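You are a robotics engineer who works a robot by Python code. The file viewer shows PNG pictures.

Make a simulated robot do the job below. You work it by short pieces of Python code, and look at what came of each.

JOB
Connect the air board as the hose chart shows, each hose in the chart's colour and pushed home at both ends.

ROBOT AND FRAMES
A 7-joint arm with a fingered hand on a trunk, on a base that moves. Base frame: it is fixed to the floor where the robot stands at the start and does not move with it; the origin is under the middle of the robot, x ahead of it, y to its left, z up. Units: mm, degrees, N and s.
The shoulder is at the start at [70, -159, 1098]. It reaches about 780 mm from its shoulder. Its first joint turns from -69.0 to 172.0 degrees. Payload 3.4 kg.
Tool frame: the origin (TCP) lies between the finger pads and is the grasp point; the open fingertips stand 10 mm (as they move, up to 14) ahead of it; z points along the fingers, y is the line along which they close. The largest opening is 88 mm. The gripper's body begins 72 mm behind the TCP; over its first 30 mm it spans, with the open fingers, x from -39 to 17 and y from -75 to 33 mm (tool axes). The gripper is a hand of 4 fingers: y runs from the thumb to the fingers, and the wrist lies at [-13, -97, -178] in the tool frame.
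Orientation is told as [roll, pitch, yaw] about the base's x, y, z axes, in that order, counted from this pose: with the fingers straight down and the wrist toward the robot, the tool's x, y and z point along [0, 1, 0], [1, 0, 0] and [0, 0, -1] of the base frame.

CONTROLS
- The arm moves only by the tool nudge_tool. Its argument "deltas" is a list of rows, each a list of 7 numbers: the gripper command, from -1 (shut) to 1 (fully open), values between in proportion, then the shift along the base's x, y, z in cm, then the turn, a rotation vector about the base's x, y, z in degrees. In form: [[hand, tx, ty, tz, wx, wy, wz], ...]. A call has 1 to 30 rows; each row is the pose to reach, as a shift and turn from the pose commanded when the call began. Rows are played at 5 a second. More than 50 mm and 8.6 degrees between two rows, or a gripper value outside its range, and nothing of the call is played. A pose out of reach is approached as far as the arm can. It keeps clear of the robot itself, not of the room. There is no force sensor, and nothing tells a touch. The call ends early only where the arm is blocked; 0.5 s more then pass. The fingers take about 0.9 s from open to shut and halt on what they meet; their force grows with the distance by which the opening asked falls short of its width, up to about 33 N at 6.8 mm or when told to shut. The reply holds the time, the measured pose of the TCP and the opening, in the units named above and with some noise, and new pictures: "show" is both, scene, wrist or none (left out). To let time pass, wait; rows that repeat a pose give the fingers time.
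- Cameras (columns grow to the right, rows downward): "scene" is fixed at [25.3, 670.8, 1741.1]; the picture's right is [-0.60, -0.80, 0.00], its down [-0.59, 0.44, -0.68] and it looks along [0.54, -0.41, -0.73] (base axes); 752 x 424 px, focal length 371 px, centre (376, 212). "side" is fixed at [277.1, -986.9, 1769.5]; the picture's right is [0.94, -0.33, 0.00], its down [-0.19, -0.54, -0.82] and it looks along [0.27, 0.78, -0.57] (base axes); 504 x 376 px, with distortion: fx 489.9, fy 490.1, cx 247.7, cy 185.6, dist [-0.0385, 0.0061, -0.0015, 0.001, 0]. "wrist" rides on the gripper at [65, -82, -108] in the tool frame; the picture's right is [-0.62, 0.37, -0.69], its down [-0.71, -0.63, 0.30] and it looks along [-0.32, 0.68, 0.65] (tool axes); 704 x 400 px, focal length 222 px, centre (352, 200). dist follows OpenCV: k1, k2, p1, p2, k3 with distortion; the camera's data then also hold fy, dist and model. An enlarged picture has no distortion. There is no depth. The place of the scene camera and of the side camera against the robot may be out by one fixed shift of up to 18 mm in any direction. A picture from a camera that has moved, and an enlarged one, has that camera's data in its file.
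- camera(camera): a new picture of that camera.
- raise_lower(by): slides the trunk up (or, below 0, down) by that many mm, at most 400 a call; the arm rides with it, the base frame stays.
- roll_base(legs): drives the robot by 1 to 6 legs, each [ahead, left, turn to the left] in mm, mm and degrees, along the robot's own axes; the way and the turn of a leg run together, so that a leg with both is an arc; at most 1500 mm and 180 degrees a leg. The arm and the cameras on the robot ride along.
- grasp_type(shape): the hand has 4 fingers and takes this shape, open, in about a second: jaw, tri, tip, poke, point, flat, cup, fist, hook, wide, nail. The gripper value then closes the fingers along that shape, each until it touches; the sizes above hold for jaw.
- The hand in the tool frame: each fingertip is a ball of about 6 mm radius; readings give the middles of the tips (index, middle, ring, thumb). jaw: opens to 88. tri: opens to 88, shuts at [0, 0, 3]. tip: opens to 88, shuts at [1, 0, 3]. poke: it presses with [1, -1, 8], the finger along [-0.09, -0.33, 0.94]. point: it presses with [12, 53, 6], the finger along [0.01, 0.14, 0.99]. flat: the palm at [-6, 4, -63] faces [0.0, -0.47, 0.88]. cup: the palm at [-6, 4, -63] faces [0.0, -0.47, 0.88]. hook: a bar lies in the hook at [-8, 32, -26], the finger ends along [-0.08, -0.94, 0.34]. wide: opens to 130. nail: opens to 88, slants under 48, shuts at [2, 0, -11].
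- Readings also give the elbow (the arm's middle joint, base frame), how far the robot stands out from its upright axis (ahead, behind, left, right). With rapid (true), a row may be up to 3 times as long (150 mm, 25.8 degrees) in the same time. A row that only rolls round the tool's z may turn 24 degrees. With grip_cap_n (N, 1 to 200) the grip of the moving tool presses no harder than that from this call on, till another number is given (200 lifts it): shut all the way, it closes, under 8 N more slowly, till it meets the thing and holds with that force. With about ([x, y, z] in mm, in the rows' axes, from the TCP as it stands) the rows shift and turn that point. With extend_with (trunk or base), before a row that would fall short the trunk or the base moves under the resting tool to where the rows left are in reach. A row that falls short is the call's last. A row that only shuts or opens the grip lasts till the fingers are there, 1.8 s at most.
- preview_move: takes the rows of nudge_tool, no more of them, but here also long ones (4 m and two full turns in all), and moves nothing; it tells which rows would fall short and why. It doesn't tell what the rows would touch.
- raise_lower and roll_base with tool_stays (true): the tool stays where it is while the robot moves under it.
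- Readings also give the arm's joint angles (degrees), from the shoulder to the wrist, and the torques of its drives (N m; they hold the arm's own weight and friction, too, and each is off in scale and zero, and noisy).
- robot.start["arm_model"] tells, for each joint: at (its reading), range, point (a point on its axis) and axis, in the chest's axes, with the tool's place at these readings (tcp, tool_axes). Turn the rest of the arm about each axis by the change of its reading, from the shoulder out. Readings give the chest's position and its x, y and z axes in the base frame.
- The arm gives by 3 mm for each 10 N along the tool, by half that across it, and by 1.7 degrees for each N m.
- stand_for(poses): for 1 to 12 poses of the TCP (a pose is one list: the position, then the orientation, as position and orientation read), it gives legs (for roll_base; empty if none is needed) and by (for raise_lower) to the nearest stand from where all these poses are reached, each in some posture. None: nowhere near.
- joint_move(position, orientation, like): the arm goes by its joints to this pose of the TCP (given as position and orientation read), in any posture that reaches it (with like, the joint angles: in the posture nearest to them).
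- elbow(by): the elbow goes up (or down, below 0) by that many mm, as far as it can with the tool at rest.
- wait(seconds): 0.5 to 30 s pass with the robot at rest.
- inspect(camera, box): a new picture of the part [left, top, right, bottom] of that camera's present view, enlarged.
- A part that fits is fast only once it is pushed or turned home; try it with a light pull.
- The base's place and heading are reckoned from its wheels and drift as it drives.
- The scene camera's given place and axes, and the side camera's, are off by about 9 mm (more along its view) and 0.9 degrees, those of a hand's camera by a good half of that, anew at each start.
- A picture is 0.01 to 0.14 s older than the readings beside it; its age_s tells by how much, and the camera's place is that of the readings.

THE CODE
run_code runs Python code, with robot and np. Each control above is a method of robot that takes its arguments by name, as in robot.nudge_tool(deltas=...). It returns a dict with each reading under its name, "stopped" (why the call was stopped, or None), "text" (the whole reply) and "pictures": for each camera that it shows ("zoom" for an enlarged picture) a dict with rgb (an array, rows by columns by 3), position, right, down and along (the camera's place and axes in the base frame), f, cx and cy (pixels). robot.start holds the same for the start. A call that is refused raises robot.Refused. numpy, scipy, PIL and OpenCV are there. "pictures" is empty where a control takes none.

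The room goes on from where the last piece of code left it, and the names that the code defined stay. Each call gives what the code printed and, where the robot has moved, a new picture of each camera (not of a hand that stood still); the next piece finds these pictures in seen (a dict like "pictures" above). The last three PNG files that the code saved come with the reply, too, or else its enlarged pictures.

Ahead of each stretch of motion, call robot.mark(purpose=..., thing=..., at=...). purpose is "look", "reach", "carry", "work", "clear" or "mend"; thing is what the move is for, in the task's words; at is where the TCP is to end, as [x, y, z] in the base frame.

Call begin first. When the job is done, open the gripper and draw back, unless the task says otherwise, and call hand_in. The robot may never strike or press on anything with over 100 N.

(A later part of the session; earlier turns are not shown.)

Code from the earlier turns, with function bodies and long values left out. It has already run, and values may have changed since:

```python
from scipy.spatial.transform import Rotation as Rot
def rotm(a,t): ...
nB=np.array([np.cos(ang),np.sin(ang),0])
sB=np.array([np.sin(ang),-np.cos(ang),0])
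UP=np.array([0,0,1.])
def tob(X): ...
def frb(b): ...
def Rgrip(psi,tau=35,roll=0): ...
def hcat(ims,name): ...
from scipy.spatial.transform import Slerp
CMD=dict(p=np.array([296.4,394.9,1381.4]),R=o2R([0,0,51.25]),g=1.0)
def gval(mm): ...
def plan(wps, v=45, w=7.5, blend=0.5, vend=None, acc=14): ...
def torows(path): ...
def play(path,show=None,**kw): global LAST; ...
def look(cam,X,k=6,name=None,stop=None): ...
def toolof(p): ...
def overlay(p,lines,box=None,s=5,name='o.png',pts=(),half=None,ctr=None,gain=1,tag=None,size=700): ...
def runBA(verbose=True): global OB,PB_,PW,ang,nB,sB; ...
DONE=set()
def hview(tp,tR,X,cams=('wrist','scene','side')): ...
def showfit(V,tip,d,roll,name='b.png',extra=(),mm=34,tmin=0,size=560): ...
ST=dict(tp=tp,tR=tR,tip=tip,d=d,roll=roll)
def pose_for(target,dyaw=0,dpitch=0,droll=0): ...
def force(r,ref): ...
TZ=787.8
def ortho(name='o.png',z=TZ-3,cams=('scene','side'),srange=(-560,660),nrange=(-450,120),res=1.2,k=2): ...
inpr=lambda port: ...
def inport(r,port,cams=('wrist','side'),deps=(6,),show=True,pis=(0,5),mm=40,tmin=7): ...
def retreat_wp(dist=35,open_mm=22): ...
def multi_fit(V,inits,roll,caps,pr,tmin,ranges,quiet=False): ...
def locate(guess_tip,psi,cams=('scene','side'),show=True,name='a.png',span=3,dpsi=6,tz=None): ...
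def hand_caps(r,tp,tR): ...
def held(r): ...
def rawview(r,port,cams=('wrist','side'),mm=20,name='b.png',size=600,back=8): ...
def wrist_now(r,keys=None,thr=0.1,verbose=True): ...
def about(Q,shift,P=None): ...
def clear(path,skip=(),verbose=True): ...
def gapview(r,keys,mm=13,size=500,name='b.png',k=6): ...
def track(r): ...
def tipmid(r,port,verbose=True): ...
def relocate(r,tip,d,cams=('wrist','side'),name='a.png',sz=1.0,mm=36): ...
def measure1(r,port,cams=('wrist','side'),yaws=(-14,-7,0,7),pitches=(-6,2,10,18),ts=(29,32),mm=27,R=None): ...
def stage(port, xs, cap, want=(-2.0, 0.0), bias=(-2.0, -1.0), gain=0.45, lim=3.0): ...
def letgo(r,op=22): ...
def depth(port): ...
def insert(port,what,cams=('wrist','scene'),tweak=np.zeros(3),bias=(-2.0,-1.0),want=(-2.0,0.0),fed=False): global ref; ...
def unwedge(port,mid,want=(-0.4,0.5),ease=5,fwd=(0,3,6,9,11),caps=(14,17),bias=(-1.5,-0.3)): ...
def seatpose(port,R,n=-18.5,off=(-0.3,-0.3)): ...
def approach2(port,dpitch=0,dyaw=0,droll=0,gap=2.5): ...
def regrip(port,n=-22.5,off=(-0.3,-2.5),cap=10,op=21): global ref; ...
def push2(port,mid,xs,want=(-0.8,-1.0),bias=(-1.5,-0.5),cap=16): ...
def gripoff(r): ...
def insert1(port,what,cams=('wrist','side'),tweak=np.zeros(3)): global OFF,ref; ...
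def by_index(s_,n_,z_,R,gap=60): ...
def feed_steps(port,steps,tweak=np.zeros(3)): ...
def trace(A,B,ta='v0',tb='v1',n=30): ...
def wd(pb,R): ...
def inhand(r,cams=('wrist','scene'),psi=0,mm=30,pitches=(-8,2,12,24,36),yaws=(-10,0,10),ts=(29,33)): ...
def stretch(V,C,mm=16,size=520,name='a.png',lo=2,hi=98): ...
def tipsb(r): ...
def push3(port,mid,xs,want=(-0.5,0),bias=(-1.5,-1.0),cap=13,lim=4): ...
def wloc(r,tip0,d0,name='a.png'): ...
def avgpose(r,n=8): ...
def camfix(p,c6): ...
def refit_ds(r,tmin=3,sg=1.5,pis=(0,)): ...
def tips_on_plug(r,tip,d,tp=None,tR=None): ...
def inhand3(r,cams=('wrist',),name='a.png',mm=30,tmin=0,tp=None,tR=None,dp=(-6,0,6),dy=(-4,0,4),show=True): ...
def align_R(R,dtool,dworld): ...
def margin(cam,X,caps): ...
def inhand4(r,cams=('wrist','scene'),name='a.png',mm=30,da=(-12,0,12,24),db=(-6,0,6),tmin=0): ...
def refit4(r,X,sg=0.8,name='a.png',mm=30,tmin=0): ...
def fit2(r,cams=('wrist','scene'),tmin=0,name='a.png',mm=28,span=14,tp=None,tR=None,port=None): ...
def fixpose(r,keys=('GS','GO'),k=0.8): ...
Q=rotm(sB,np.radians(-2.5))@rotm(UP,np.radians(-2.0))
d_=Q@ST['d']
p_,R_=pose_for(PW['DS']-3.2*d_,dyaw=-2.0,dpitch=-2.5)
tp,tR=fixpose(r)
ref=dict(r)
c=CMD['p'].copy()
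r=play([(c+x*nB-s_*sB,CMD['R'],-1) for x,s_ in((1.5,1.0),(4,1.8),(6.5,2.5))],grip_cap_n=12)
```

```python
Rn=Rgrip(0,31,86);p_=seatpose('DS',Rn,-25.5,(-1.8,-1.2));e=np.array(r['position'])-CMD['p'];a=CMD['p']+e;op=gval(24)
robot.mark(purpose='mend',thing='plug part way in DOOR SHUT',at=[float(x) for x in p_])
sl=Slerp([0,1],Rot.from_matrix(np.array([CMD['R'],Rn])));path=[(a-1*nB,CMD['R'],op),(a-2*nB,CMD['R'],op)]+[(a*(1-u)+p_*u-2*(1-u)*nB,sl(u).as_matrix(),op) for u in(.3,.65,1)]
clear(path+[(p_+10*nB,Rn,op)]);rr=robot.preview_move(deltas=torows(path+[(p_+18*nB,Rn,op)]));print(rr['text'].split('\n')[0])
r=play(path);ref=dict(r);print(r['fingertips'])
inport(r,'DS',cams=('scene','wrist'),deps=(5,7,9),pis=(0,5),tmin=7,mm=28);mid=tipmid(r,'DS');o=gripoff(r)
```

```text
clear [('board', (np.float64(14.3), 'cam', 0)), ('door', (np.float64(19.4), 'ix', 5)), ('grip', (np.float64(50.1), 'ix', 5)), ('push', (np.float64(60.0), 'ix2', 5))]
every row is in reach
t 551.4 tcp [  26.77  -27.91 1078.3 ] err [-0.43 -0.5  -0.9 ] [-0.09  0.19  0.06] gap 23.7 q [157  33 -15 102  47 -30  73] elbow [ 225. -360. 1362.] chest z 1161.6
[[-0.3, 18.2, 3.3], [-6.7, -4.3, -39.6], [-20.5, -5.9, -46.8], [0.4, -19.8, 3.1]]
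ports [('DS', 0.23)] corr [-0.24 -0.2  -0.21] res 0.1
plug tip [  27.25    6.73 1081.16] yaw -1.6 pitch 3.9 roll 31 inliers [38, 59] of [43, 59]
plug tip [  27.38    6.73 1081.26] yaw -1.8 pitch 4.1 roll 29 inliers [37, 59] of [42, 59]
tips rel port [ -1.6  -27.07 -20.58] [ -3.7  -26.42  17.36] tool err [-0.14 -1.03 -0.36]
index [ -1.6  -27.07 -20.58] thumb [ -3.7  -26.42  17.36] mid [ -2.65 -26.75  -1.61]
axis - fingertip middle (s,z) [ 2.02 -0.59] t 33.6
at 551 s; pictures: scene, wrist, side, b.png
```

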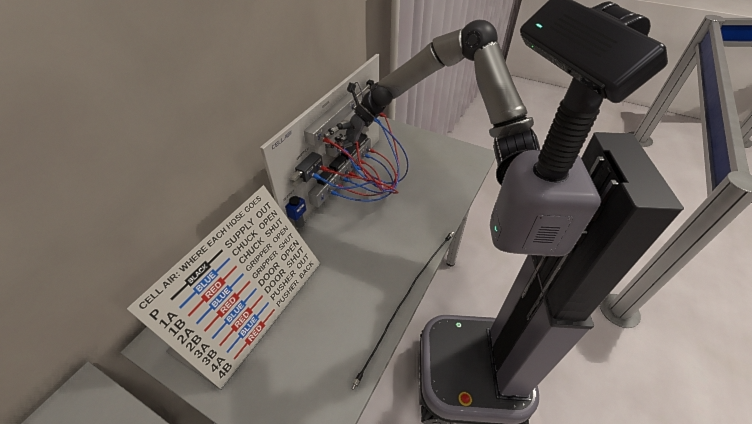

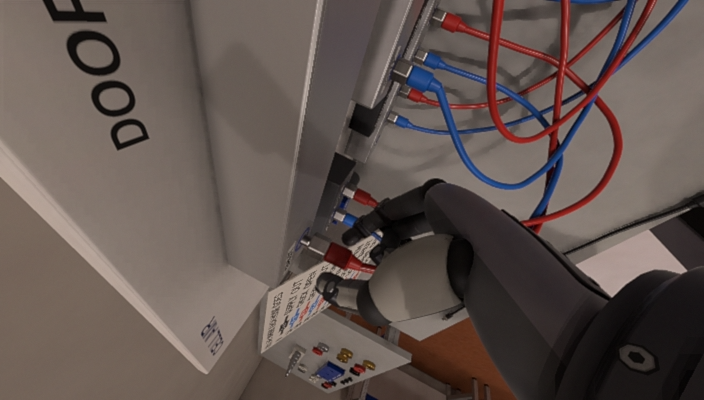

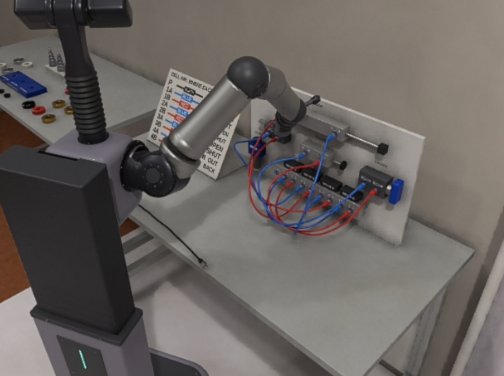

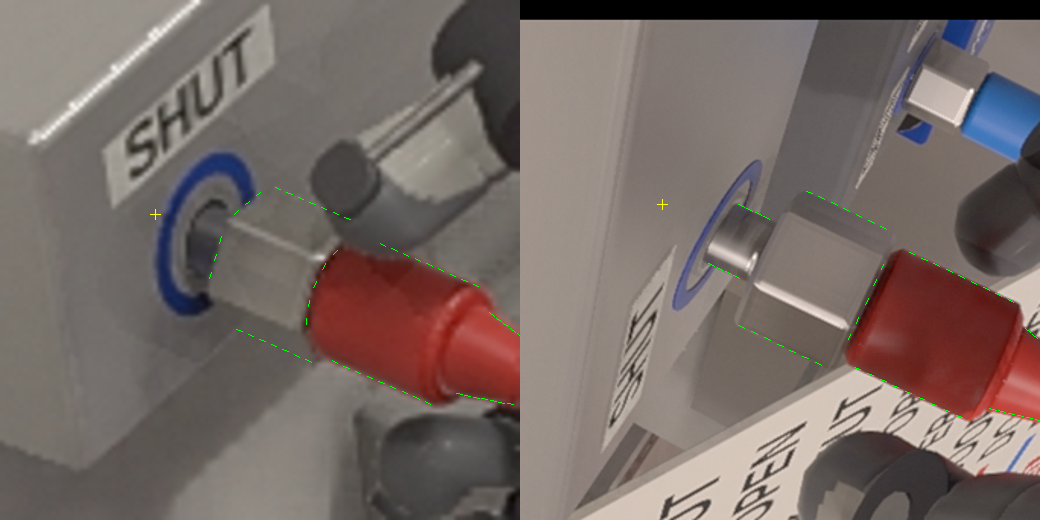

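```python
robot.mark(purpose='work',thing='push red plug home in DOOR SHUT',at=[float(x) for x in CMD['p']+9*nB])
c=CMD['p']+0.9*sB+1.2*nB-1.0*UP
r=play([(c,CMD['R'],gval(14)),(c,CMD['R'],-1),(c,CMD['R'],-1)],grip_cap_n=11);print(force(r,ref),r['fingertips'][0],r['fingertips'][3]);mid=tipmid(r,'DS')
r,mid=push3('DS',mid,(0.5,3,5.5,8),want=(-1.0,0.0),bias=(-2.0,0),cap=14);inport(r,'DS',cams=('scene','wrist'),deps=(7,9),pis=(0,4),tmin=8,mm=26);o=gripoff(r)
```

```text
t 553.2 tcp [  29.27  -26.68 1078.6 ] err [ 1.16 -0.48  0.4 ] [-0.2   0.2  -0.05] gap 15.1 q [156  33 -15 102  47 -30  73] elbow [ 222. -361. 1361.] chest z 1161.5
[ 2.83 -2.14  1.52] [1.2, 9.4, 1.3] [0.6, -11.2, 2.5]
index [  1.91 -25.76 -12.1 ] thumb [ -0.89 -25.56   8.35] mid [  0.51 -25.66  -1.88]
t 554.5 tcp [  26.97  -24.33 1078.9 ] err [ 1.44 -6.13 -1.18] [-0.3   0.48  0.14] gap 12.2 q [155  33 -14 100  47 -31  74] elbow [ 216. -356. 1363.] chest z 1159.1
F [-0.15  7.37  2.67] [3.6, 9.7, 3.6] [-2.0, -10.1, 0.7]
index [ -0.17 -19.9  -12.  ] thumb [ -1.94 -26.01   7.79] mid [ -1.06 -22.96  -2.11]
ports [('DS', 0.18)] corr [ 0.22  0.05 -0.03] res 0.0
plug tip [  26.71    6.98 1081.1 ] yaw -0.7 pitch 5.3 roll 31 inliers [32, 42] of [36, 44]
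plug tip [  26.67    7.04 1081.06] yaw -0.5 pitch 5.2 roll 31 inliers [26, 42] of [36, 44]
tips rel port [ -0.17 -19.9  -12.  ] [ -1.94 -26.01   7.79] tool err [ 1.81 -6.54 -1.21]
axis - fingertip middle (s,z) [ 0.44 -0.65] t 30.0
at 555 s; pictures: scene, wrist, side, b.png
```

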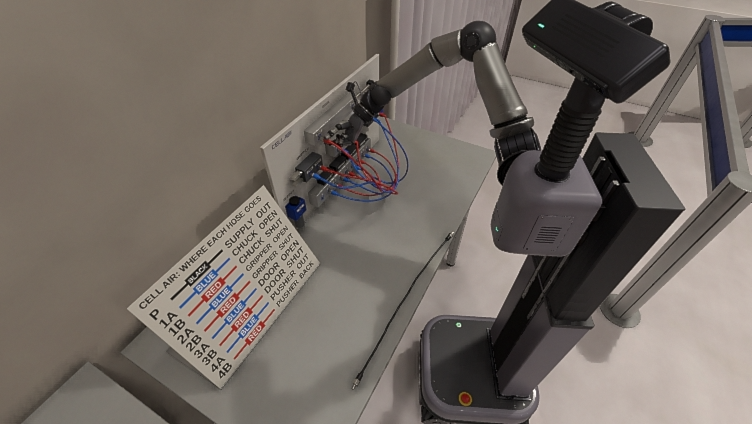

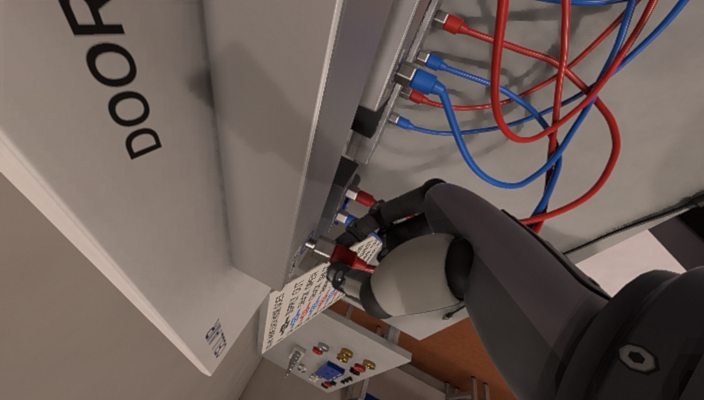

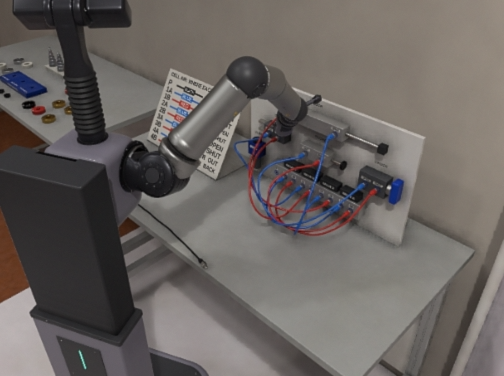

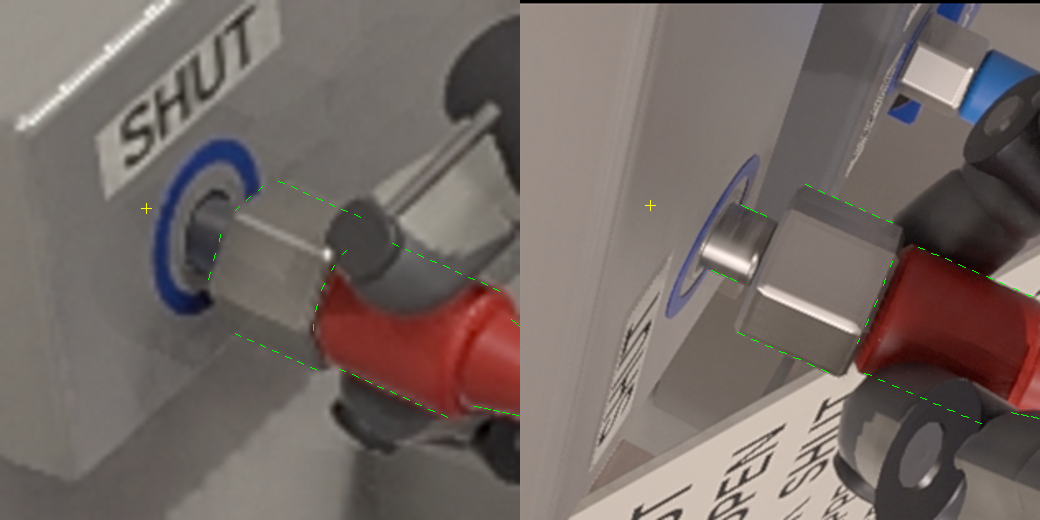

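```python
path=[]
for a_,dz,dn,ds in ((-3,2.0,0,0),(-6,3.3,1.5,-0.3),(-6,3.8,4.5,-0.8),(-6,4.0,7,-1.3)):
    p_,R_=about(rotm(sB,np.radians(a_)),dz*UP+dn*nB+ds*sB);path.append((p_,R_,-1))
clear(path);r=play(path,grip_cap_n=15);print('F',force(r,ref),r['fingertips'][0],r['fingertips'][3]);inport(r,'DS',cams=('scene','wrist'),deps=(7,9,11),pis=(0,4),tmin=10,mm=26);mid=tipmid(r,'DS');o=gripoff(r)
```

```text
clear [('door', (np.float64(15.5), 'ix', 3)), ('board', (np.float64(39.3), 'cam', 3)), ('grip', (np.float64(51.8), 'ix', 3)), ('push', (np.float64(64.4), 'ix2', 3))]
t 555.9 tcp [  25.95  -19.82 1082.5 ] err [ 1.72 -8.39 -1.88] [0.14 0.4  0.43] gap 11.0 q [152  28 -16  95  46 -40  83] elbow [ 196. -353. 1364.] chest z 1161.7
F [ 2.34 15.57  5.91] [4.2, 12.0, 4.5] [-1.3, -7.9, 0.7]
ports [] corr [0. 0. 0.] res -1.0
plug tip [  24.85    7.99 1082.84] yaw 2.5 pitch 6.8 roll -12 inliers [43, 19] of [45, 25]
plug tip [  24.53    7.94 1083.02] yaw 2.8 pitch 6.8 roll 42 inliers [40, 20] of [46, 26]
tips rel port [ -1.24 -15.37 -10.73] [ -2.09 -19.81   9.77] tool err [ 2.42 -8.48 -1.39]
index [ -0.56 -13.6  -10.5 ] thumb [ -1.42 -18.1    9.98] mid [ -0.99 -15.85  -0.26]
axis - fingertip middle (s,z) [ 0.69 -0.78] t 25.7
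at 557 s; pictures: scene, wrist, side, b.png
```

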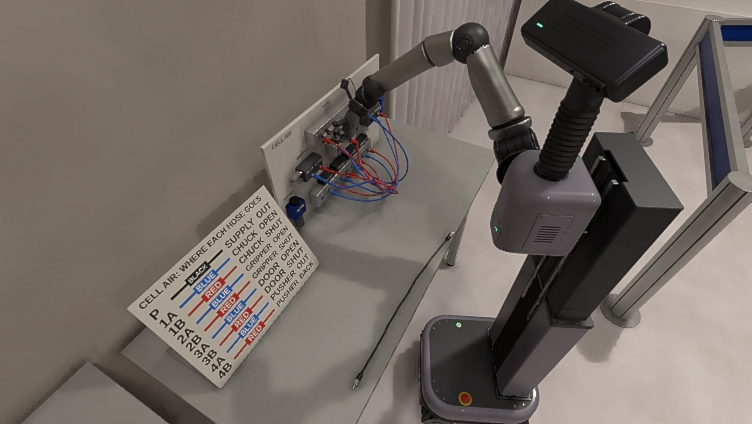

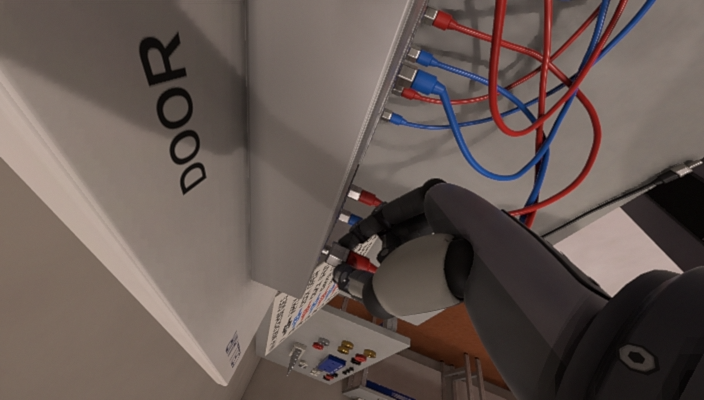

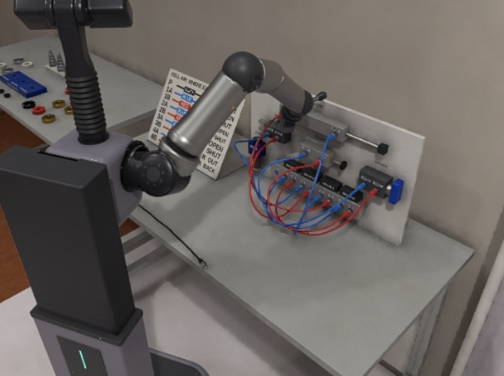

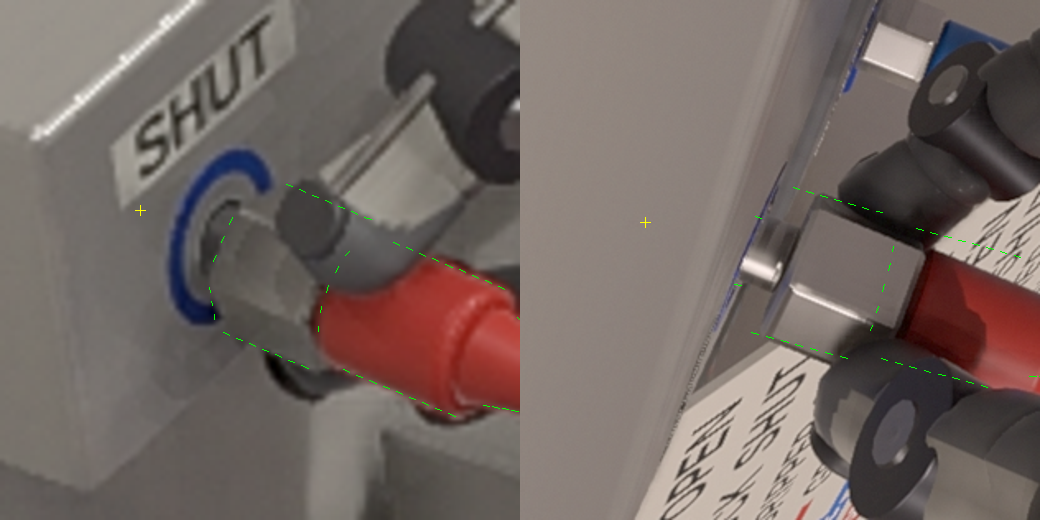

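```python
tp,tR=fixpose(r);V=hview(tp,tR,PW['DS']-18*nB,('wrist','scene'));caps=hand_caps(r,tp,tR)
ini=[(PW['DS']+dp*x,x) for x in [rotm(UP,np.radians(b))@rotm(sB,np.radians(a))@nB for a in(-6,-2,2,6) for b in(-4,0,4)] for dp in (6.5,7.5)]
o=multi_fit(V,ini,15,caps,inpr('DS'),8,(1.6,1,.6),quiet=True)
tip,d,rl=multi_fit(V,[(o[0]+x*o[1],o[1]) for x in(-.7,0,.7)],None,caps,inpr('DS'),8,(1,.6,.45));tips_on_plug(r,tip,d,tp,tR);showfit(V,tip,d,rl,'b.png',size=700,mm=28,tmin=8);print(force(r,ref))
```

```text
GS [-0.87 -4.63  0.93]
GO [-0.4   0.2   0.42]
plug tip [  24.43    7.23 1082.69] yaw 0.4 pitch 2.5 roll -3 inliers [23, 31] of [26, 39]
plug tip [  24.36    7.97 1081.89] yaw 0.5 pitch 1.1 roll 20 inliers [17, 35] of [24, 39]
index t 21.5 lat 2.1 up -11.5
middle t 55.8 lat 41.4 up 10.4
thumb t 25.1 lat 1.2 up 9.1
[ 2.34 15.57  5.91]
at 557 s; pictures: b.png
```

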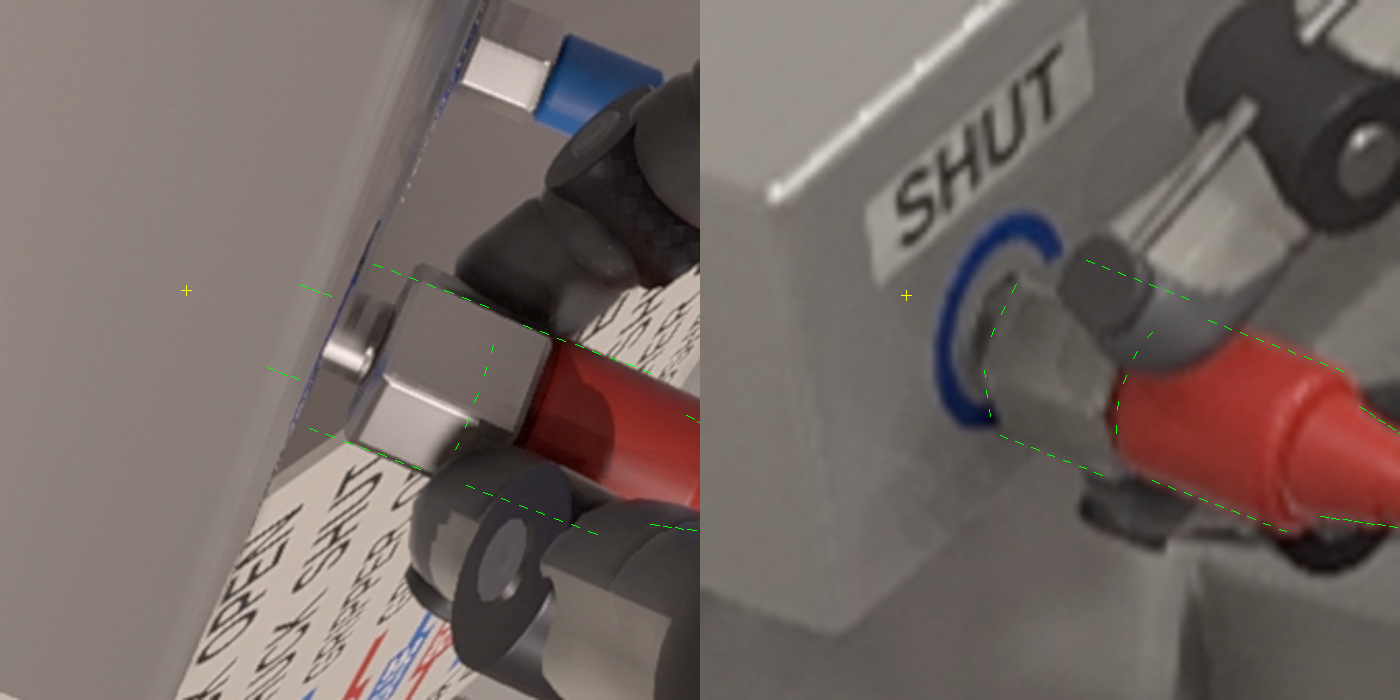

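```python
w0=robot.camera(camera='wrist')['pictures']['wrist'];tnow,_=toolof(w0);e=tnow-CMD['p'];print('now',tob(tnow),tob(r['position']))
c=CMD['p'].copy();el=e-nB*(e@nB);Rs=Rgrip(0,33,-7);pS=seatpose('DS',Rs,-25.3,(-0.6,-3.0))
robot.mark(purpose='mend',thing='plug part way in DOOR SHUT',at=[float(x) for x in pS])
r=play([(c+0.5*(e-el)+0.8*el-2*UP,CMD['R'],-1),(c+e-1*UP,CMD['R'],gval(24))]);print(r['fingertips'])
R0=CMD['R'].copy();sl=Slerp([0,1],Rot.from_matrix(np.array([R0,Rs])));wp=[]
for u,n_,op in ((0.1,-27,32),(0.3,-29,40),(0.5,-29,40),(0.7,-29,40),(0.9,-27,30),(1,-25.3,23)):
    R_=sl(u).as_matrix();wp.append((seatpose('DS',R_,n_,(-0.6*u,-1.5-1.5*u)),R_,gval(op)))
path=plan(wp,v=15,w=7.6);m_=clear(path);rr=robot.preview_move(deltas=torows(path));print(len(path),rr['text'].split('\n')[0])
rawview(r,'DS',cams=('wrist','scene'),mm=24,back=12)
```

```text
now [  28.54  -14.36 1082.49] [  25.95  -19.82 1082.5 ]
t 557.6 tcp [  28.28  -14.84 1080.2 ] err [-0.25 -0.48 -1.29] [0.11 0.18 0.04] gap 21.4 q [152  28 -16  94  46 -39  82] elbow [ 196. -350. 1362.] chest z 1159.9
[[1.3, 17.1, 2.8], [-7.5, -1.4, -48.6], [-21.2, -3.4, -54.2], [-5.0, -13.7, 0.9]]
clear [('door', (np.float64(21.9), 'ix', 0)), ('board', (np.float64(45.4), 'cam', 0)), ('grip', (np.float64(55.5), 'ix', 0)), ('push', (np.float64(64.2), 'ix', 0))]
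15 every row is in reach
ports [] corr [0. 0. 0.] res -1.0
at 558 s; pictures: scene, wrist, side, b.png
```

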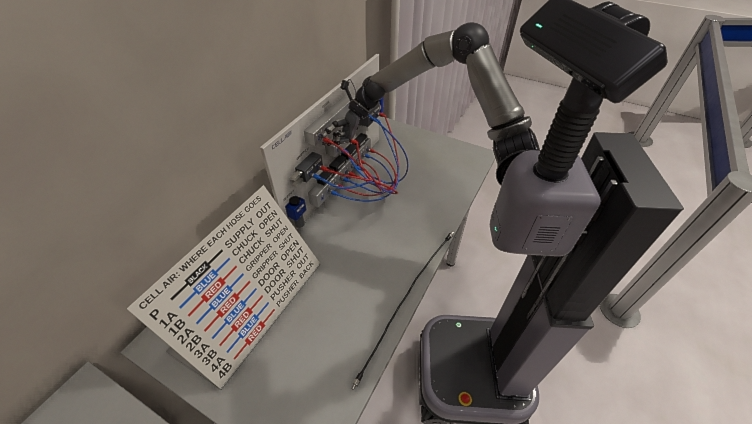

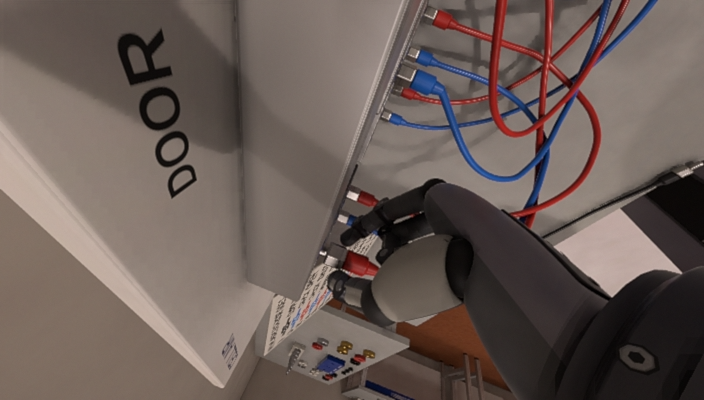

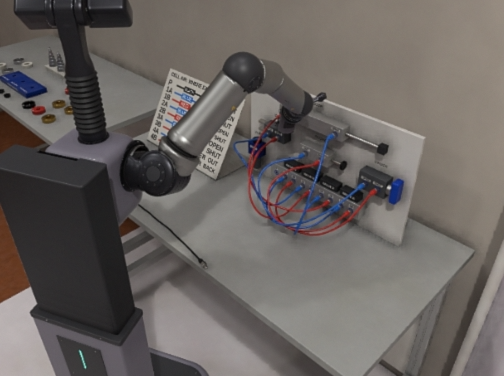

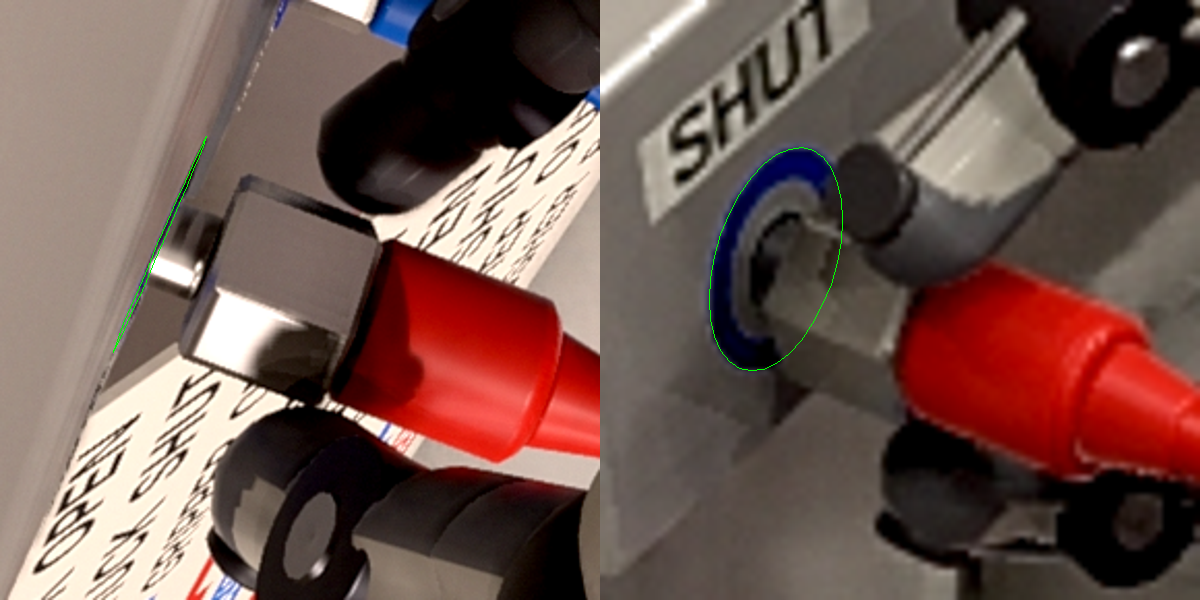

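```python
r=play(path);ref=dict(r);print(r['fingertips'])
inport(r,'DS',cams=('wrist','side','scene'),deps=(7,9),pis=(0,5),tmin=8,mm=28);mid=tipmid(r,'DS');o=gripoff(r);print('roll',ST['roll'])
```

```text
t 562.2 tcp [  25.34  -27.43 1080.7 ] err [-1.57 -0.15  0.62] [ 0.14  0.18 -0.35] gap 21.4 q [140 -16 -12  87 -41 -56 151] elbow [ -17. -387. 1348.] chest z 1158.7
[[-0.3, 17.1, 3.1], [-7.2, -3.1, -39.8], [-20.3, -6.0, -46.6], [-0.7, -17.3, 2.7]]
ports [('DS', 0.28)] corr [ 0.01 -0.56  0.28] res 0.1
plug tip [  26.73    8.15 1081.31] yaw -0.9 pitch 3.4 roll -10 inliers [56, 10, 0] of [56, 11, 0]
plug tip [  26.84    8.62 1081.36] yaw -1.0 pitch 3.4 roll 1 inliers [55, 10, 0] of [55, 12, 0]
tips rel port [ 16.57 -26.81  -1.2 ] [-17.6  -27.19  -5.18] tool err [-0.7  -0.88  0.49]
index [ 16.57 -26.81  -1.2 ] thumb [-17.6  -27.19  -5.18] mid [ -0.51 -27.    -3.19]
axis - fingertip middle (s,z) [-0.25  1.35] t 35.3
roll -10.465207073670411
at 562 s; pictures: scene, wrist, side, b.png
```

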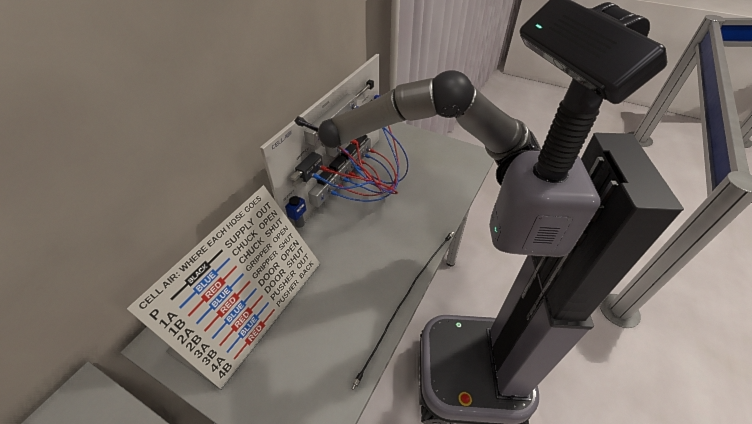

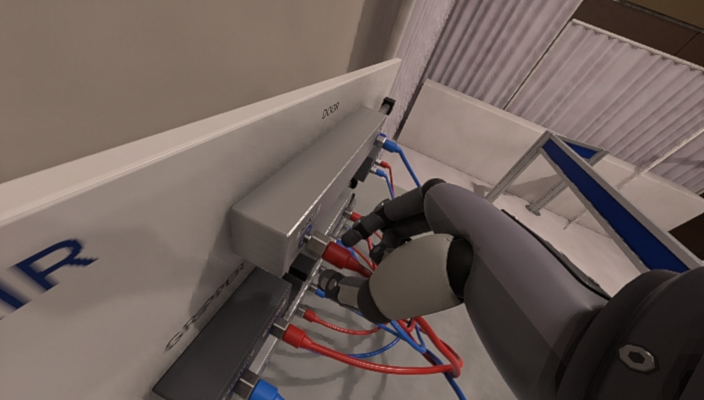

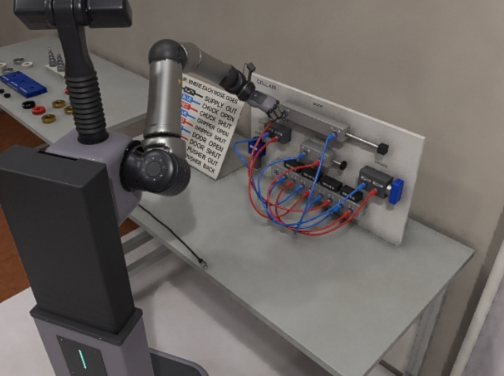

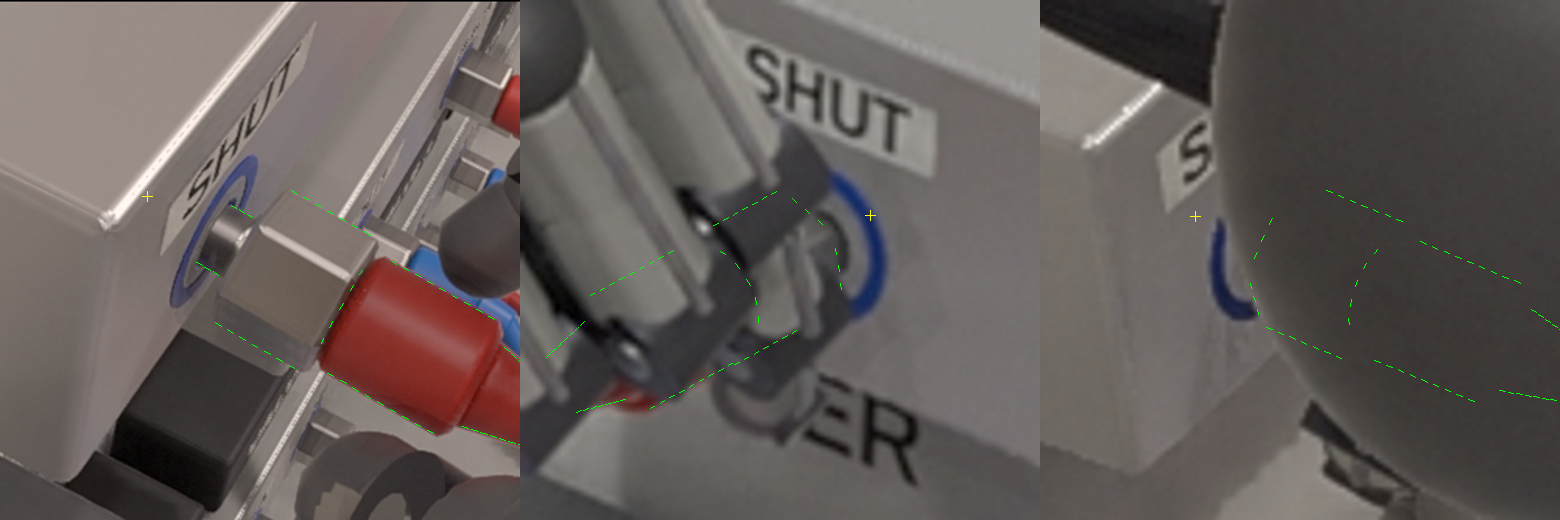

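```python
robot.mark(purpose='work',thing='push red plug home in DOOR SHUT',at=[float(x) for x in CMD['p']+9*nB])
c=CMD['p']+3.0*nB+0.3*UP+0.6*sB
r=play([(c,CMD['R'],gval(14)),(c,CMD['R'],-1),(c,CMD['R'],-1)],grip_cap_n=12);print(force(r,ref),r['fingertips'][0],r['fingertips'][3]);mid=tipmid(r,'DS')
r,mid=push3('DS',mid,(0.5,3,6,8.5),want=(-0.6,-0.6),bias=(-2.2,0.3),cap=15);gapview(r,['DS'],mm=13,size=500,name='a.png');inport(r,'DS',cams=('wrist','side'),deps=(8,10),pis=(0,4),tmin=10,mm=26);o=gripoff(r)
```

```text
t 564.6 tcp [  25.81  -25.1  1080.1 ] err [-1.69 -0.83 -0.28] [ 0.05  0.13 -0.25] gap 8.7 q [139 -16 -12  86 -41 -56 151] elbow [ -21. -384. 1348.] chest z 1158.7
[-0.96 -0.43  1.74] [-0.2, 10.7, 2.7] [-0.8, -9.7, 3.3]
index [ 11.05 -23.76  -1.65] thumb [ -9.1  -23.87  -4.92] mid [  0.97 -23.82  -3.29]
t 566.0 tcp [  25.79  -21.52 1082.6 ] err [ 1.1  -5.75 -0.64] [-0.08  0.4  -0.59] gap 8.2 q [138 -15 -12  84 -41 -58 149] elbow [ -19. -381. 1343.] chest z 1158.9
F [-1.49 11.64  3.79] [-0.2, 10.7, 2.7] [-2.6, -9.4, 2.8]
index [  9.36 -20.74   1.44] thumb [-10.44 -22.53  -2.36] mid [ -0.54 -21.64  -0.46]
ports [('DS', 0.16)] corr [ 0.28 -0.39  0.37] res 0.2
plug tip [  26.29    8.81 1081.05] yaw 2.1 pitch -1.8 roll -5 inliers [42, 10] of [45, 14]
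plug tip [  26.28    8.81 1081.08] yaw 2.1 pitch -1.7 roll -5 inliers [41, 10] of [44, 13]
tips rel port [  9.36 -20.74   1.44] [-10.44 -22.53  -2.36] tool err [ 0.7  -6.16  0.33]
axis - fingertip middle (s,z) [1.01 1.4 ] t 30.4
at 566 s; pictures: scene, wrist, side, a.png, b.png
```

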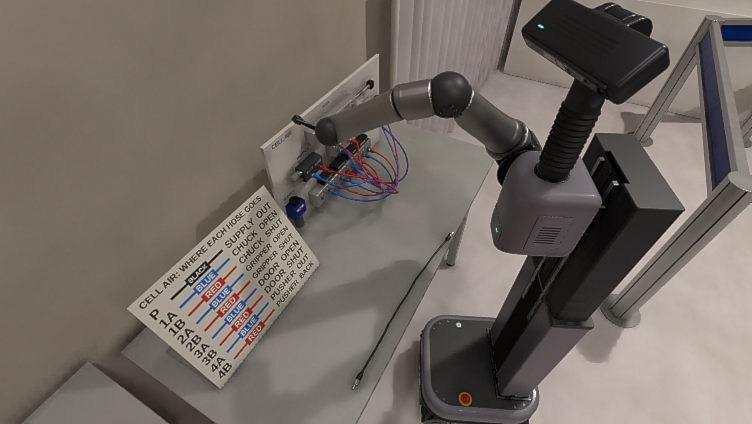

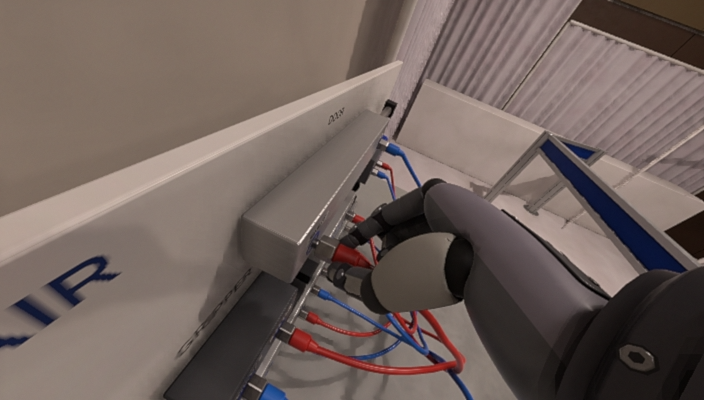

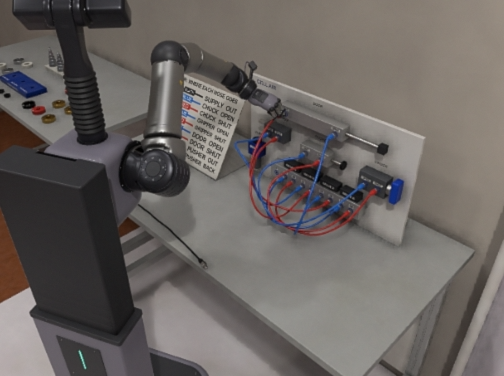

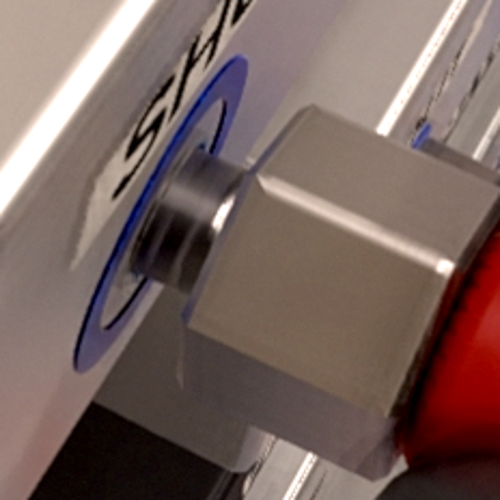

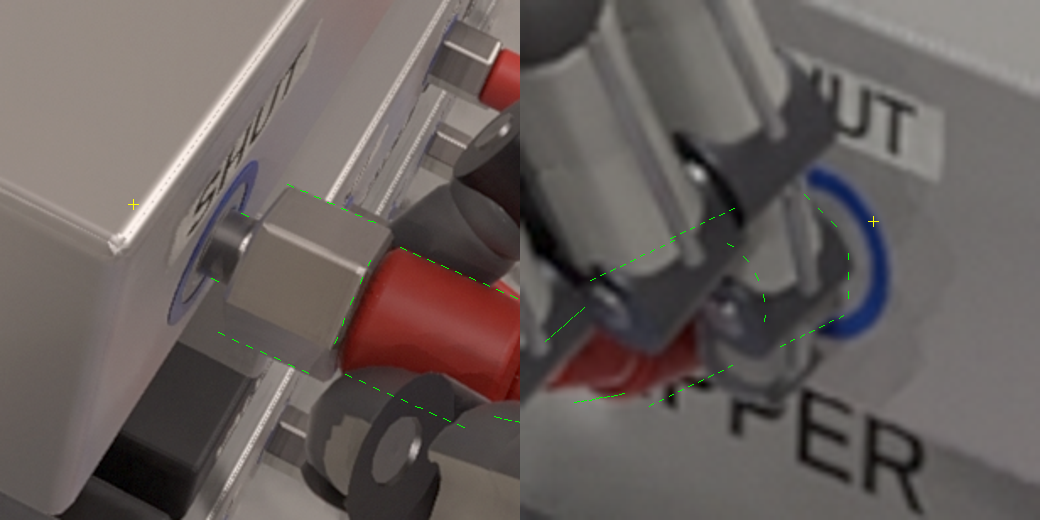

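```python
c=CMD['p'].copy()
r=play([(c+x*nB+s_*sB+z_*UP,CMD['R'],-1) for x,s_,z_ in((1,-0.6,-0.8),(3.5,-1.2,-1.3),(6,-1.6,-1.5),(8,-1.9,-1.6))],grip_cap_n=17);print('F',force(r,ref),r['fingertips'][0],r['fingertips'][3]);mid=tipmid(r,'DS');gapview(r,['DS'],mm=12,size=600)
```

```text
t 567.2 tcp [  24.26  -15.54 1082.5 ] err [ 1.48 -7.77  0.86] [-0.13  0.49 -0.8 ] gap 7.8 q [137 -15 -13  81 -40 -59 149] elbow [ -19. -371. 1342.] chest z 1159.0
F [-4.3  16.68  3.62] [-0.2, 10.7, 2.7] [-1.6, -7.7, 2.1]
index [  7.97 -15.73   0.26] thumb [-10.28 -17.01  -2.19] mid [ -1.15 -16.37  -0.97]
at 567 s; pictures: scene, wrist, side, b.png
```

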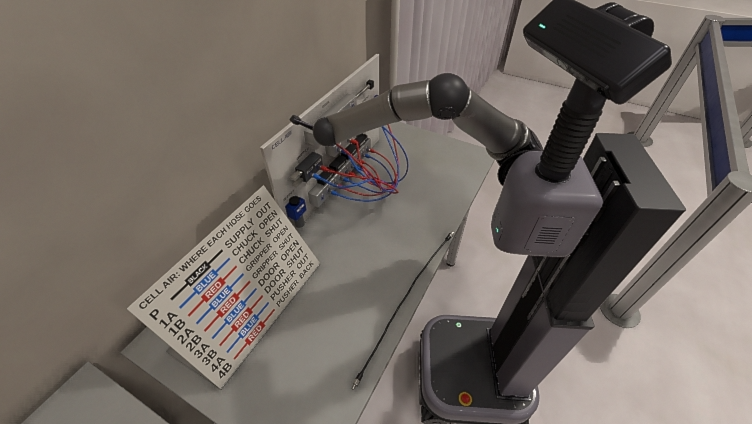

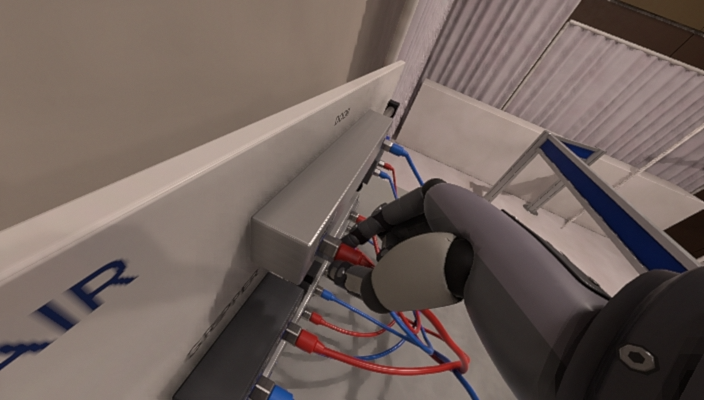

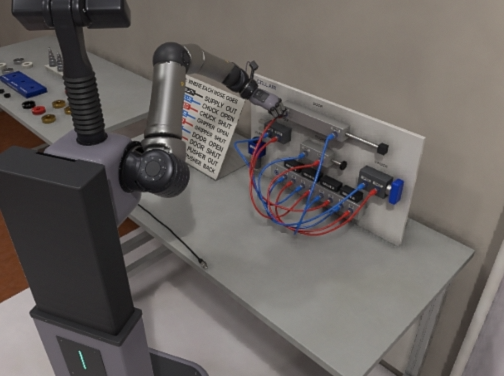

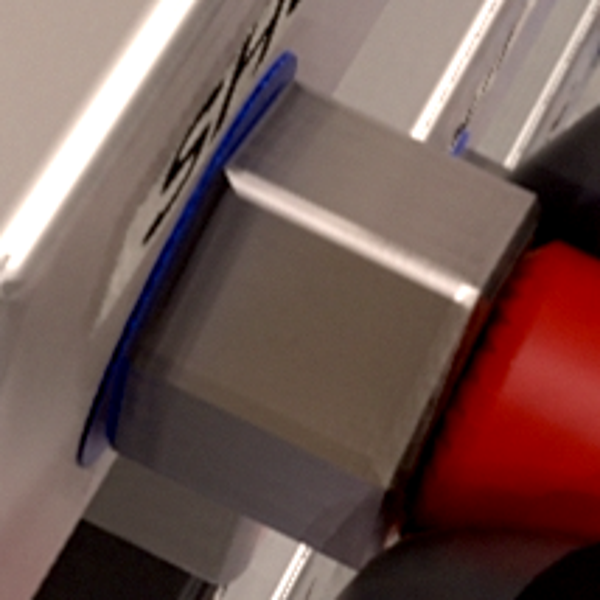

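```python
c=CMD['p'].copy()
r=play([(c+1.0*nB+0.3*sB-0.2*UP,CMD['R'],-1),(c+2.0*nB+0.4*sB-0.3*UP,CMD['R'],-1)],grip_cap_n=18);print('F',force(r,ref),r['fingertips'][0],r['fingertips'][3]);mid=tipmid(r,'DS');gapview(r,['DS'],mm=11,size=500,name='a.png')
robot.mark(purpose='clear',thing='red plug in DOOR SHUT',at=[float(x) for x in retreat_wp(45,22)[0]])
r=letgo(r,22);DONE.add('DS');gapview(r,['DS','GS','DO','PO'],mm=11,size=400);ortho(srange=(-560,460),res=1.0)
```

```text
t 568.1 tcp [  24.71  -14.64 1081.8 ] err [ 1.52 -8.87  0.46] [-0.13  0.49 -0.9 ] gap 7.9 q [136 -15 -13  80 -40 -59 149] elbow [ -19. -370. 1335.] chest z 1159.0
F [-3.36 18.55  2.95] [-0.3, 12.3, 3.0] [-3.6, -6.9, 1.2]
index [  9.6  -14.    -0.62] thumb [ -9.48 -17.48  -3.19] mid [  0.06 -15.74  -1.91]
t 569.9 tcp [  24.97  -14.55 1081.4 ] err [ 0.19  0.53 -0.42] [-0.04  0.09 -0.25] gap 22.3 q [138 -15 -13  82 -41 -58 149] elbow [ -20. -375. 1342.] chest z 1159.3
at 570 s; pictures: scene, wrist, side, a.png, b.png, o.png
```

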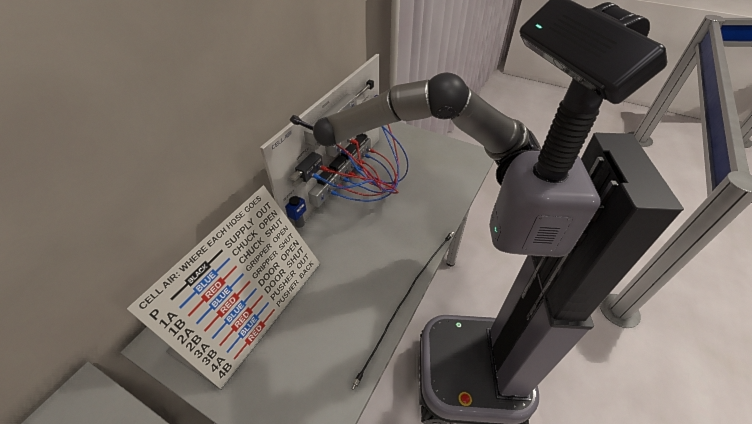

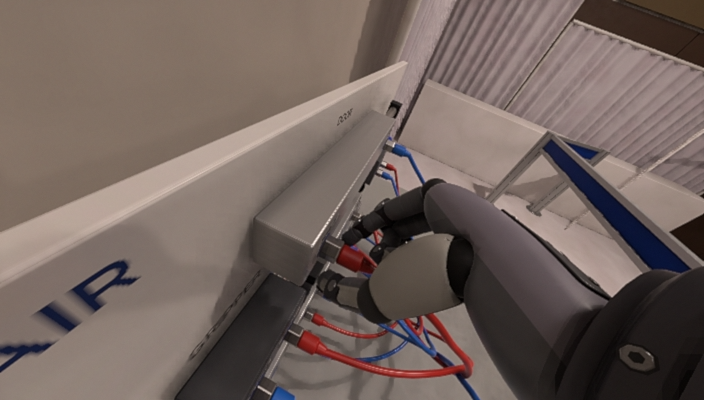

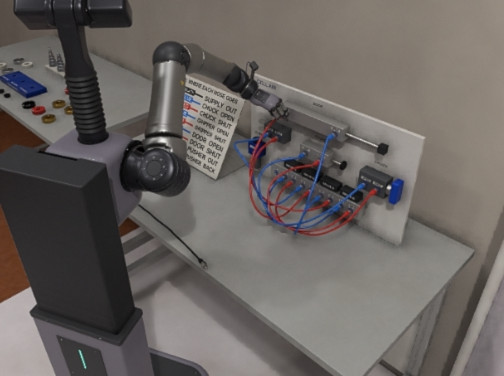

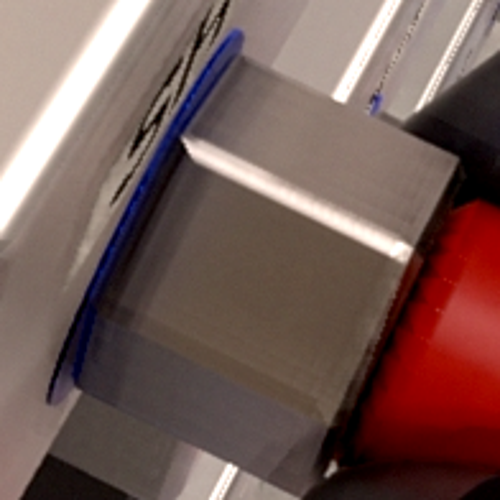

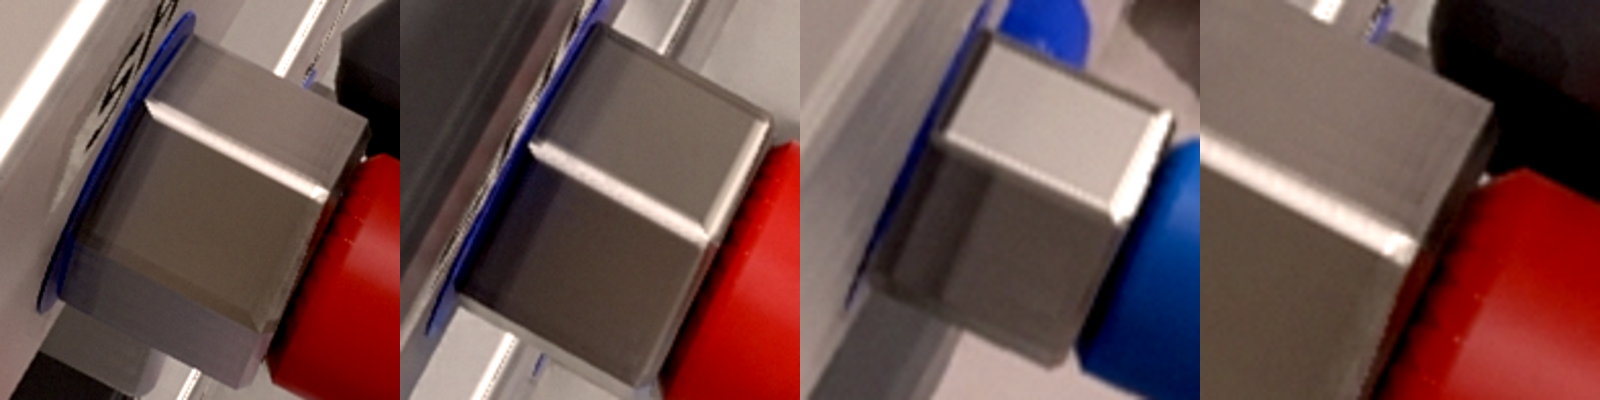

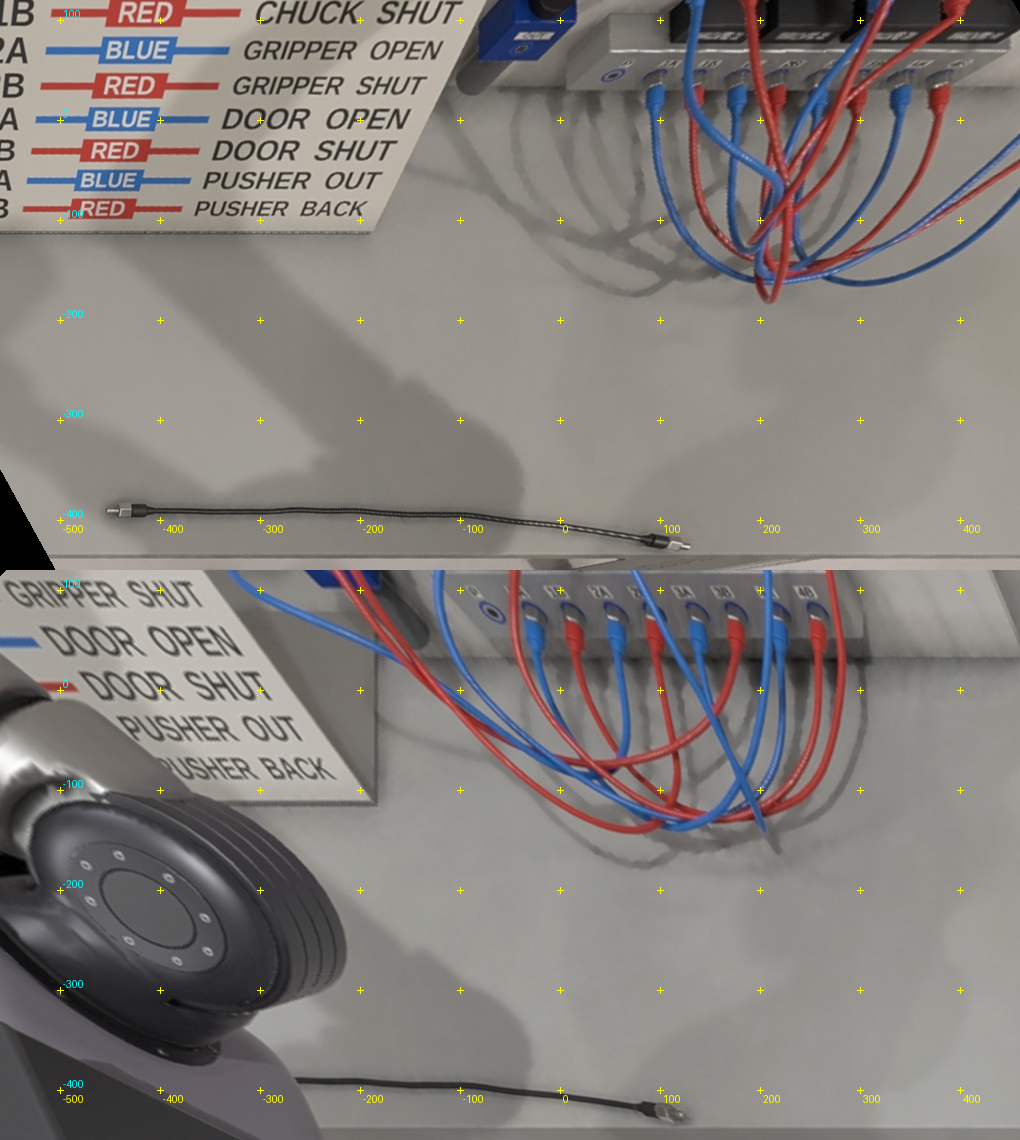

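```python
tipK,dK=locate(frb([130,-427,TZ]),-100,span=4);psiK=np.degrees(np.arctan2(-(dK@sB),dK@nB));print(psiK)
ortho(name='o.png',z=781.3,srange=(0,200),nrange=(-470,-380),res=0.25,k=4)
C=frb([10,-100,900]);V=[look(c,C,2.6) for c in ('scene','side')]
ims=[overlay(p,[],name=None,ctr=C,half=170*p['f']/((C-p['position'])@p['along']),gain=1.3,size=800,tag='w%d'%i) for i,p in enumerate(V)];hcat(ims,'b.png')
```

```text
plug tip [ 125.81 -426.81  787.09] yaw -99.6 pitch -0.9 roll 59 inliers [59, 59] of [68, 61]
plug tip [ 125.7  -426.71  787.06] yaw -99.6 pitch -0.5 roll -0 inliers [56, 59] of [65, 62]
-99.57812717750396
at 570 s; pictures: a.png, o.png, b.png
```

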